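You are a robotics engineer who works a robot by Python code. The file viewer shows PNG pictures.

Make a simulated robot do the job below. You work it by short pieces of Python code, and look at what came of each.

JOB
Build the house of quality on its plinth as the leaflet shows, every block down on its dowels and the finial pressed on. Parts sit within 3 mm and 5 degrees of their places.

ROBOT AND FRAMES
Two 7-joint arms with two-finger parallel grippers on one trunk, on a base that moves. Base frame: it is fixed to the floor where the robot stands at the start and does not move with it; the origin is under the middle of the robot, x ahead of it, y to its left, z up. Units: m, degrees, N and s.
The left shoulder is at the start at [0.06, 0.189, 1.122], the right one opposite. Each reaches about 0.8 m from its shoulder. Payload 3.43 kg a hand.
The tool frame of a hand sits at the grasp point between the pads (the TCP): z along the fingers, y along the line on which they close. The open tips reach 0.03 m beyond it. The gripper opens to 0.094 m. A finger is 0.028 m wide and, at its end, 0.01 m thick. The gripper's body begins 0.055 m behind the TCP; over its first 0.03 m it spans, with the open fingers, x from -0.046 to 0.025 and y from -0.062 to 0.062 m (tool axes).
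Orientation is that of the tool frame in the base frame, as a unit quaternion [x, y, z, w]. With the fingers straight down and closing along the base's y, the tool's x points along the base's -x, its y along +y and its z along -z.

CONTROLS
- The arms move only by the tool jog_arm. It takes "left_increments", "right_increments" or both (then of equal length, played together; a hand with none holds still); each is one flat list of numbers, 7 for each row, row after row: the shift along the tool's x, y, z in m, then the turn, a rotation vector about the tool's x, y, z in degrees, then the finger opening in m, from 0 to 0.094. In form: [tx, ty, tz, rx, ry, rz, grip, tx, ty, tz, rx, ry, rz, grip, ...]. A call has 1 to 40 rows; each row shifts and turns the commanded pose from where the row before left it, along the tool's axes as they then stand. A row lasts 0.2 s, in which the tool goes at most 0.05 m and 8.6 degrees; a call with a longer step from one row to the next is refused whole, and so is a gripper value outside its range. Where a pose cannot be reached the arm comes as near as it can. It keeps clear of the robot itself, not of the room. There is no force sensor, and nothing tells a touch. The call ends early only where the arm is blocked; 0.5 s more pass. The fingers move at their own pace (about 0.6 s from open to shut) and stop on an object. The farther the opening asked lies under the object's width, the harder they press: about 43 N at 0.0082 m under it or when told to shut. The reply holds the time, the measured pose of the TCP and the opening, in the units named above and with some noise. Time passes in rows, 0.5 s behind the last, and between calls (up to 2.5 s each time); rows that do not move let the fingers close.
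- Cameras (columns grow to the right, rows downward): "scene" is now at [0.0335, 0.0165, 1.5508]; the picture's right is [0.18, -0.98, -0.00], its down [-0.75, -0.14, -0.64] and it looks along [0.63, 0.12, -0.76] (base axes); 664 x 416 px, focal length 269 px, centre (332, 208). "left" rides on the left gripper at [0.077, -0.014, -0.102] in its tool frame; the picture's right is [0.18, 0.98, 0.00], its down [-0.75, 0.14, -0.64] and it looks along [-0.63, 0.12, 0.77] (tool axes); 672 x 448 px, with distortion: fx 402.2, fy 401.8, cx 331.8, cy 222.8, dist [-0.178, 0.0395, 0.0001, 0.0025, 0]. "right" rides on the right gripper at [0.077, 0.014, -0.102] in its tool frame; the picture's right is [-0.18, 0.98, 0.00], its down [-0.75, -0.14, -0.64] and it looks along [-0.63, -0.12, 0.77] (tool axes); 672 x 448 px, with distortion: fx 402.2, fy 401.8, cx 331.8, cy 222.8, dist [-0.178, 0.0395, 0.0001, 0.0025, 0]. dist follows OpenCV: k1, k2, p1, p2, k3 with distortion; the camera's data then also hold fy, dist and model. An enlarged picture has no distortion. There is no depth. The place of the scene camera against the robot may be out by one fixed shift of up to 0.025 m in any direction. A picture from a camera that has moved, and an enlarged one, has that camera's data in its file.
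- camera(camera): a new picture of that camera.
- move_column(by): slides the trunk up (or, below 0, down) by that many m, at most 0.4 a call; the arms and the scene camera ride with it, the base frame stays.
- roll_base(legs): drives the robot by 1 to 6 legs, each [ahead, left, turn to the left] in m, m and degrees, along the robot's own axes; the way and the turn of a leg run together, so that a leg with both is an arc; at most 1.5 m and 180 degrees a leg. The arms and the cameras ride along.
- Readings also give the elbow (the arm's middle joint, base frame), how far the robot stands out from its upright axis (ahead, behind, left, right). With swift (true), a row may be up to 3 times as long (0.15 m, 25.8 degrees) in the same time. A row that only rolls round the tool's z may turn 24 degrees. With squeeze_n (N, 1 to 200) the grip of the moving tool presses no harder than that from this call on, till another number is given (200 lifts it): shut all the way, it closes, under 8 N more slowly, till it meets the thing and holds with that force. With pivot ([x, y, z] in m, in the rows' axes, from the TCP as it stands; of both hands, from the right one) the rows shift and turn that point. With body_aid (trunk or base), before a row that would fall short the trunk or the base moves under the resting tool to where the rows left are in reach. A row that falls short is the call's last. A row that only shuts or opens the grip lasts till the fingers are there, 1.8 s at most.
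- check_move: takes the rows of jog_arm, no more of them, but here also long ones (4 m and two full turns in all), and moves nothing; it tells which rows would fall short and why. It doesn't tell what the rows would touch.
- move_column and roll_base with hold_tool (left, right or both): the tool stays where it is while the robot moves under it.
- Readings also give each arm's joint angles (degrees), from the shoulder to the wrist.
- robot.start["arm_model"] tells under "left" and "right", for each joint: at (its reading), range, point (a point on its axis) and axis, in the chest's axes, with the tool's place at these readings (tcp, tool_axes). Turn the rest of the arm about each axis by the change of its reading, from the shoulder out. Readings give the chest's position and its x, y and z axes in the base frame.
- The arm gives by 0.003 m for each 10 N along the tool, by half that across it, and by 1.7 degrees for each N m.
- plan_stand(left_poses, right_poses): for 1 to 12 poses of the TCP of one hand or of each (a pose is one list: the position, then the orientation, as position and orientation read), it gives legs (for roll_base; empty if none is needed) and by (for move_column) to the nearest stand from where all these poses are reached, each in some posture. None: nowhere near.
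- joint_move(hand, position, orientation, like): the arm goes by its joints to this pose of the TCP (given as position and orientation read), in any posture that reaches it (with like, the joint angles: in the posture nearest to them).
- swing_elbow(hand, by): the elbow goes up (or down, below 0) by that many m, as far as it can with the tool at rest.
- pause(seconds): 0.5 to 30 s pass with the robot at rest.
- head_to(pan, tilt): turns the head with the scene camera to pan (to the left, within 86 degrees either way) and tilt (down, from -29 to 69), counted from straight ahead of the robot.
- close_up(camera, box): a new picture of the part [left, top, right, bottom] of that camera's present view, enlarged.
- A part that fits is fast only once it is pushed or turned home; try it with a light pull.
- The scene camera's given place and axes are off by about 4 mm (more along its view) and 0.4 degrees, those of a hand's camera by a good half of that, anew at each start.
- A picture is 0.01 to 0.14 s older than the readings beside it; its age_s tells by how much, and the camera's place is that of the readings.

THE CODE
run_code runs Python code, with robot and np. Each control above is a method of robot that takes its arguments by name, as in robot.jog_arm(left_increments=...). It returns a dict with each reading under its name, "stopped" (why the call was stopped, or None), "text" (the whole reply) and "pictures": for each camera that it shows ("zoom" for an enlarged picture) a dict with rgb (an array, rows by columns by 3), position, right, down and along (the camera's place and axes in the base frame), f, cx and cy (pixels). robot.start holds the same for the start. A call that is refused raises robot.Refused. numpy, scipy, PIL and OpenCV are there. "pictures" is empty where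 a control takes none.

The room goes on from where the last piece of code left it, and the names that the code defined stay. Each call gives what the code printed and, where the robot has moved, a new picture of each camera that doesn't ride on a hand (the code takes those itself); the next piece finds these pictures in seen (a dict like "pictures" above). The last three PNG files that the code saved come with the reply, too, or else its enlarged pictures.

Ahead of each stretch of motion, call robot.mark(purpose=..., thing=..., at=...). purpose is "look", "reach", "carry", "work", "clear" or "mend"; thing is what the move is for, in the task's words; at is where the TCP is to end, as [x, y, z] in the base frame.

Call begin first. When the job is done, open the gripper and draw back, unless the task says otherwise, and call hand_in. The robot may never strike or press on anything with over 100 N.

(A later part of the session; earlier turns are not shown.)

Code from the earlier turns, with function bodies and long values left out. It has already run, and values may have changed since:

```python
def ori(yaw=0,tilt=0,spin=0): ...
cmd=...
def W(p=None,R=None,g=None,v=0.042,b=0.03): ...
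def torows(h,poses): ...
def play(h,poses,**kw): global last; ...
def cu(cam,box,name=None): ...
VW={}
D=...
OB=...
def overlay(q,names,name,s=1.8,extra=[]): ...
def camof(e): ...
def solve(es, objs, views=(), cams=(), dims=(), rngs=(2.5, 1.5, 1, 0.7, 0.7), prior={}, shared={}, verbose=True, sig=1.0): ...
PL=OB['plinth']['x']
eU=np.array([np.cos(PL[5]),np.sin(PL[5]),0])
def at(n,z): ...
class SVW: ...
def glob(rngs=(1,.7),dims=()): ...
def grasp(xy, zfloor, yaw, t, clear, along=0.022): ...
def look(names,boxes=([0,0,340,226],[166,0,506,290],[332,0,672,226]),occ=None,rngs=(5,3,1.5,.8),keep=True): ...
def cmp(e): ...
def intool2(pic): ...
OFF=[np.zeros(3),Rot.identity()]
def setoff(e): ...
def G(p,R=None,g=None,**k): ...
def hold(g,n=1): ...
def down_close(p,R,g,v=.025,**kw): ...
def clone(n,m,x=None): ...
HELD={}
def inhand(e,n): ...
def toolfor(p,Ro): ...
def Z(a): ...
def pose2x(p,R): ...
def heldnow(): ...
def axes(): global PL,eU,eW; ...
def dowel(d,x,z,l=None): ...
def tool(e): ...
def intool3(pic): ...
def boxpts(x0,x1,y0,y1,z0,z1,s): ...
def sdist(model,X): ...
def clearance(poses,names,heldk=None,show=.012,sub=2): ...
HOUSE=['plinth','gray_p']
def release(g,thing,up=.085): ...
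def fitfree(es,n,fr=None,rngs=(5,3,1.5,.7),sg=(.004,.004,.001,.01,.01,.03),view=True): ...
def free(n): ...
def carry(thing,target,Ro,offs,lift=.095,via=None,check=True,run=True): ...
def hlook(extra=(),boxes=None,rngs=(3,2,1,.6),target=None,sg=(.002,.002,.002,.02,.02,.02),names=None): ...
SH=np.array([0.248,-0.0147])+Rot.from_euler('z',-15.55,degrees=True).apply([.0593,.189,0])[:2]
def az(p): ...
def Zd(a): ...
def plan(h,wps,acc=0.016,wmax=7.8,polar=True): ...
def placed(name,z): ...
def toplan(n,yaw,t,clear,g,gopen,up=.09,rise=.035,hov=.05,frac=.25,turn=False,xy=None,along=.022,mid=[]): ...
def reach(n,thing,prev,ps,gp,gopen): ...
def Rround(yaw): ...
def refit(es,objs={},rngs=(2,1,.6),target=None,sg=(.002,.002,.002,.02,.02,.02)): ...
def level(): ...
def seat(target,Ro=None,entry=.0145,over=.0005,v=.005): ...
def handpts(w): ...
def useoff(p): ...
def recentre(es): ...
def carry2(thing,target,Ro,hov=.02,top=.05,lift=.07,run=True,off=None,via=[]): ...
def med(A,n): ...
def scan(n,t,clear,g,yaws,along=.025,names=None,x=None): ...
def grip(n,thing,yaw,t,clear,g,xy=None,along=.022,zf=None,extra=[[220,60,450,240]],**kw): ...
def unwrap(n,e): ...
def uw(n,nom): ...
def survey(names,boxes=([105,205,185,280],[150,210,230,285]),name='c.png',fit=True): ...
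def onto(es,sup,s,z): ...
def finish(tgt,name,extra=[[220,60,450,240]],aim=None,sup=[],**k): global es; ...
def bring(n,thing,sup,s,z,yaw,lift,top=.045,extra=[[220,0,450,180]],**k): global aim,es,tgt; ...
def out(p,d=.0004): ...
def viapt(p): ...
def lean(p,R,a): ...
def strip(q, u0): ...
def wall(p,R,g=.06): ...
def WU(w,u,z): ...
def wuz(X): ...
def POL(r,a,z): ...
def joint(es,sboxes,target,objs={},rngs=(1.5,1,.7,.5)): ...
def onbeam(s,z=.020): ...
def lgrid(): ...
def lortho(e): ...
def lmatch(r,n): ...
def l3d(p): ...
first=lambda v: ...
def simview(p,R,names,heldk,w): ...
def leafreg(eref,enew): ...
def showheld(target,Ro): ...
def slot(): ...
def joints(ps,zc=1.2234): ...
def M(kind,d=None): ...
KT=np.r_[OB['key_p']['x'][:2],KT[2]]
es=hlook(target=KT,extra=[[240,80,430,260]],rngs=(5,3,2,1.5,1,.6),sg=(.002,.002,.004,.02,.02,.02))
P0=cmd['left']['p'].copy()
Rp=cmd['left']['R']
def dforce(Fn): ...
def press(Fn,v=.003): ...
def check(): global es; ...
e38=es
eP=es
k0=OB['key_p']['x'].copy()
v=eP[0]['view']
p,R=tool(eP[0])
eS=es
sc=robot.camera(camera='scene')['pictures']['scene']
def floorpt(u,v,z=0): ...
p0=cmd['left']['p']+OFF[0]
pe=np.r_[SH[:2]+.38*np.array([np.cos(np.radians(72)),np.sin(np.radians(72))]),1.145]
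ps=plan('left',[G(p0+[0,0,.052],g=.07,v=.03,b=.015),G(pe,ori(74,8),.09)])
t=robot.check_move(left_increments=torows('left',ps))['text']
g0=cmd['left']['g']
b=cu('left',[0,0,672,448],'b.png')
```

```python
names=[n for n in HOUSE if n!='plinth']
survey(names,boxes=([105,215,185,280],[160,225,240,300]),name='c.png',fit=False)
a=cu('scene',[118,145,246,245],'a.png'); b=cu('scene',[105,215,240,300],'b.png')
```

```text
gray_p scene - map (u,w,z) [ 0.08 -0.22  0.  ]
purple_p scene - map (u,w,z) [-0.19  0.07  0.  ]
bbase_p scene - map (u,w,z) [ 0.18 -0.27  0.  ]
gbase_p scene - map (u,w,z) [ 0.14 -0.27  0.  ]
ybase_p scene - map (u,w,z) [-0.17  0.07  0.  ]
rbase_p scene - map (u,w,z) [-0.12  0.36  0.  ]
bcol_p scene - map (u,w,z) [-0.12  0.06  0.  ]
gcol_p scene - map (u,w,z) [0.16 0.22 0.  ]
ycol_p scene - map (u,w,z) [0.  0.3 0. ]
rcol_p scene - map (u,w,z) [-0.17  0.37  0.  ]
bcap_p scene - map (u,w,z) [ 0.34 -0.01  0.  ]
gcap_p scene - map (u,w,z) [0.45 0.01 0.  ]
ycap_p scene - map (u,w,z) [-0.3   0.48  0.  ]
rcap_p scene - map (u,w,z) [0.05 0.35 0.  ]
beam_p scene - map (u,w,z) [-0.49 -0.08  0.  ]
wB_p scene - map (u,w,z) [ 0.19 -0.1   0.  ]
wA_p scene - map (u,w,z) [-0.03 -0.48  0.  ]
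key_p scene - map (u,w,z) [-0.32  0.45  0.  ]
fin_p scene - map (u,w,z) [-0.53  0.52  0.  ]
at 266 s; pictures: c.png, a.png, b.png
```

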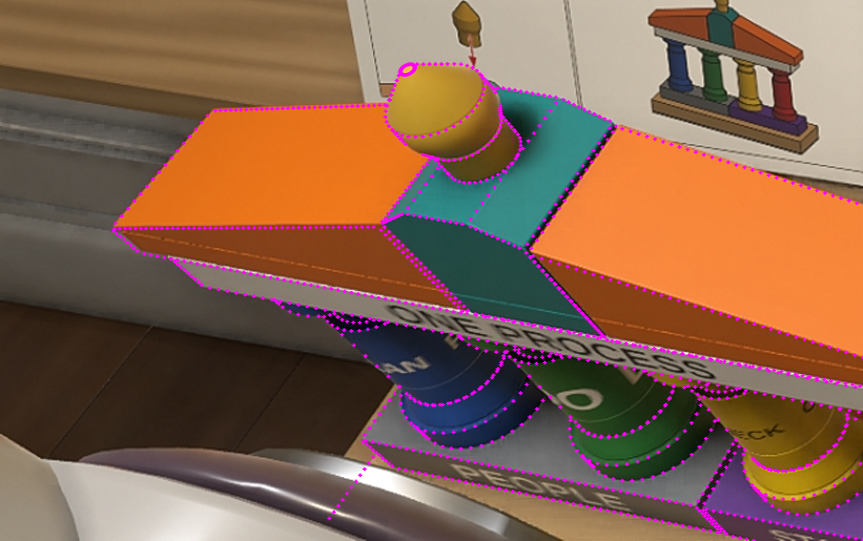

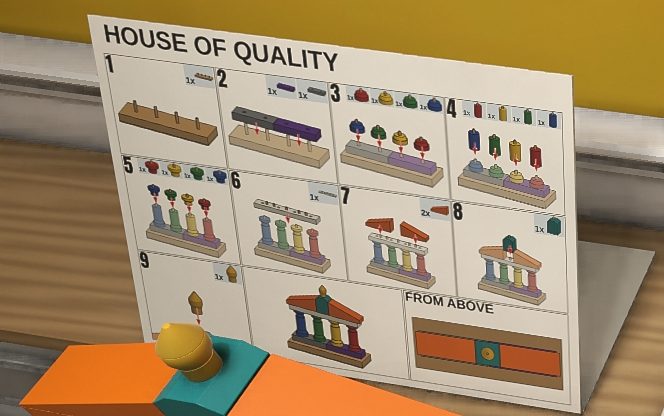

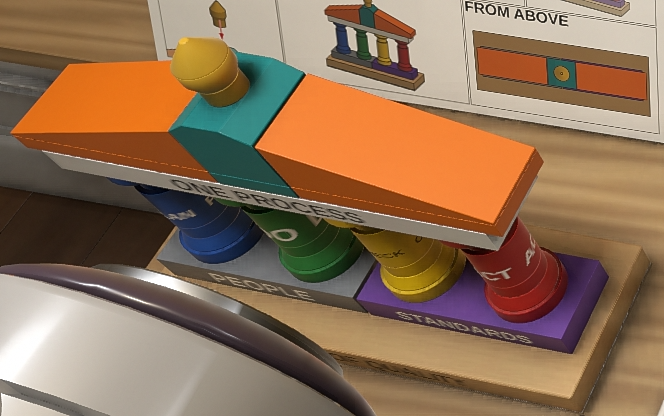

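```python
for n in HOUSE[1:]:
    x=OB[n]['x']; d=x[:3]-PL[:3]; print(f"{n:9s} u {d@eU*1000:8.1f}  w {d@eW*1000:5.1f}  z {d[2]*1000:6.1f}  yaw {((np.degrees(x[5]-PL[5])+90)%180-90) if 5 in free(n) else 0:5.1f}")
print(D['pitch'],{k:D[k] for k in('fL','tL','m1','m2','wL')})
```

```text
gray_p    u     72.0  w   0.2  z    0.0  yaw   0.0
purple_p  u    -72.5  w  -0.2  z    0.0  yaw   0.0
bbase_p   u    108.0  w  -0.3  z   24.0  yaw   0.0
gbase_p   u     36.4  w   0.3  z   24.0  yaw   0.0
ybase_p   u    -35.7  w   0.3  z   24.0  yaw   0.0
rbase_p   u   -108.2  w   0.1  z   24.0  yaw   0.0
bcol_p    u    108.0  w  -0.4  z   48.0  yaw   0.0
gcol_p    u     36.3  w   0.2  z   48.0  yaw   0.0
ycol_p    u    -35.6  w   0.3  z   48.0  yaw   0.0
rcol_p    u   -107.9  w   0.7  z   48.0  yaw   0.0
bcap_p    u    108.0  w   0.0  z  104.0  yaw   0.0
gcap_p    u     35.8  w  -0.1  z  104.0  yaw   0.0
ycap_p    u    -35.0  w  -0.3  z  104.0  yaw   0.0
rcap_p    u   -107.6  w   0.4  z  104.0  yaw   0.0
beam_p    u      0.5  w   0.6  z  134.0  yaw  -0.0
wB_p      u     26.4  w   0.2  z  154.0  yaw   0.2
wA_p      u    -25.9  w   1.0  z  154.0  yaw   0.0
key_p     u      0.2  w   0.4  z  154.0  yaw   0.3
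fin_p     u      0.2  w   0.5  z  220.5  yaw   0.0
0.072 {'fL': 0.071, 'tL': 0.025, 'm1': 0.056, 'm2': 0.088, 'wL': np.float64(0.1242620056581086)}
at 266 s; pictures: none, as the robot has not moved
```

Request:
hand_in()

```text
Handed in.
```

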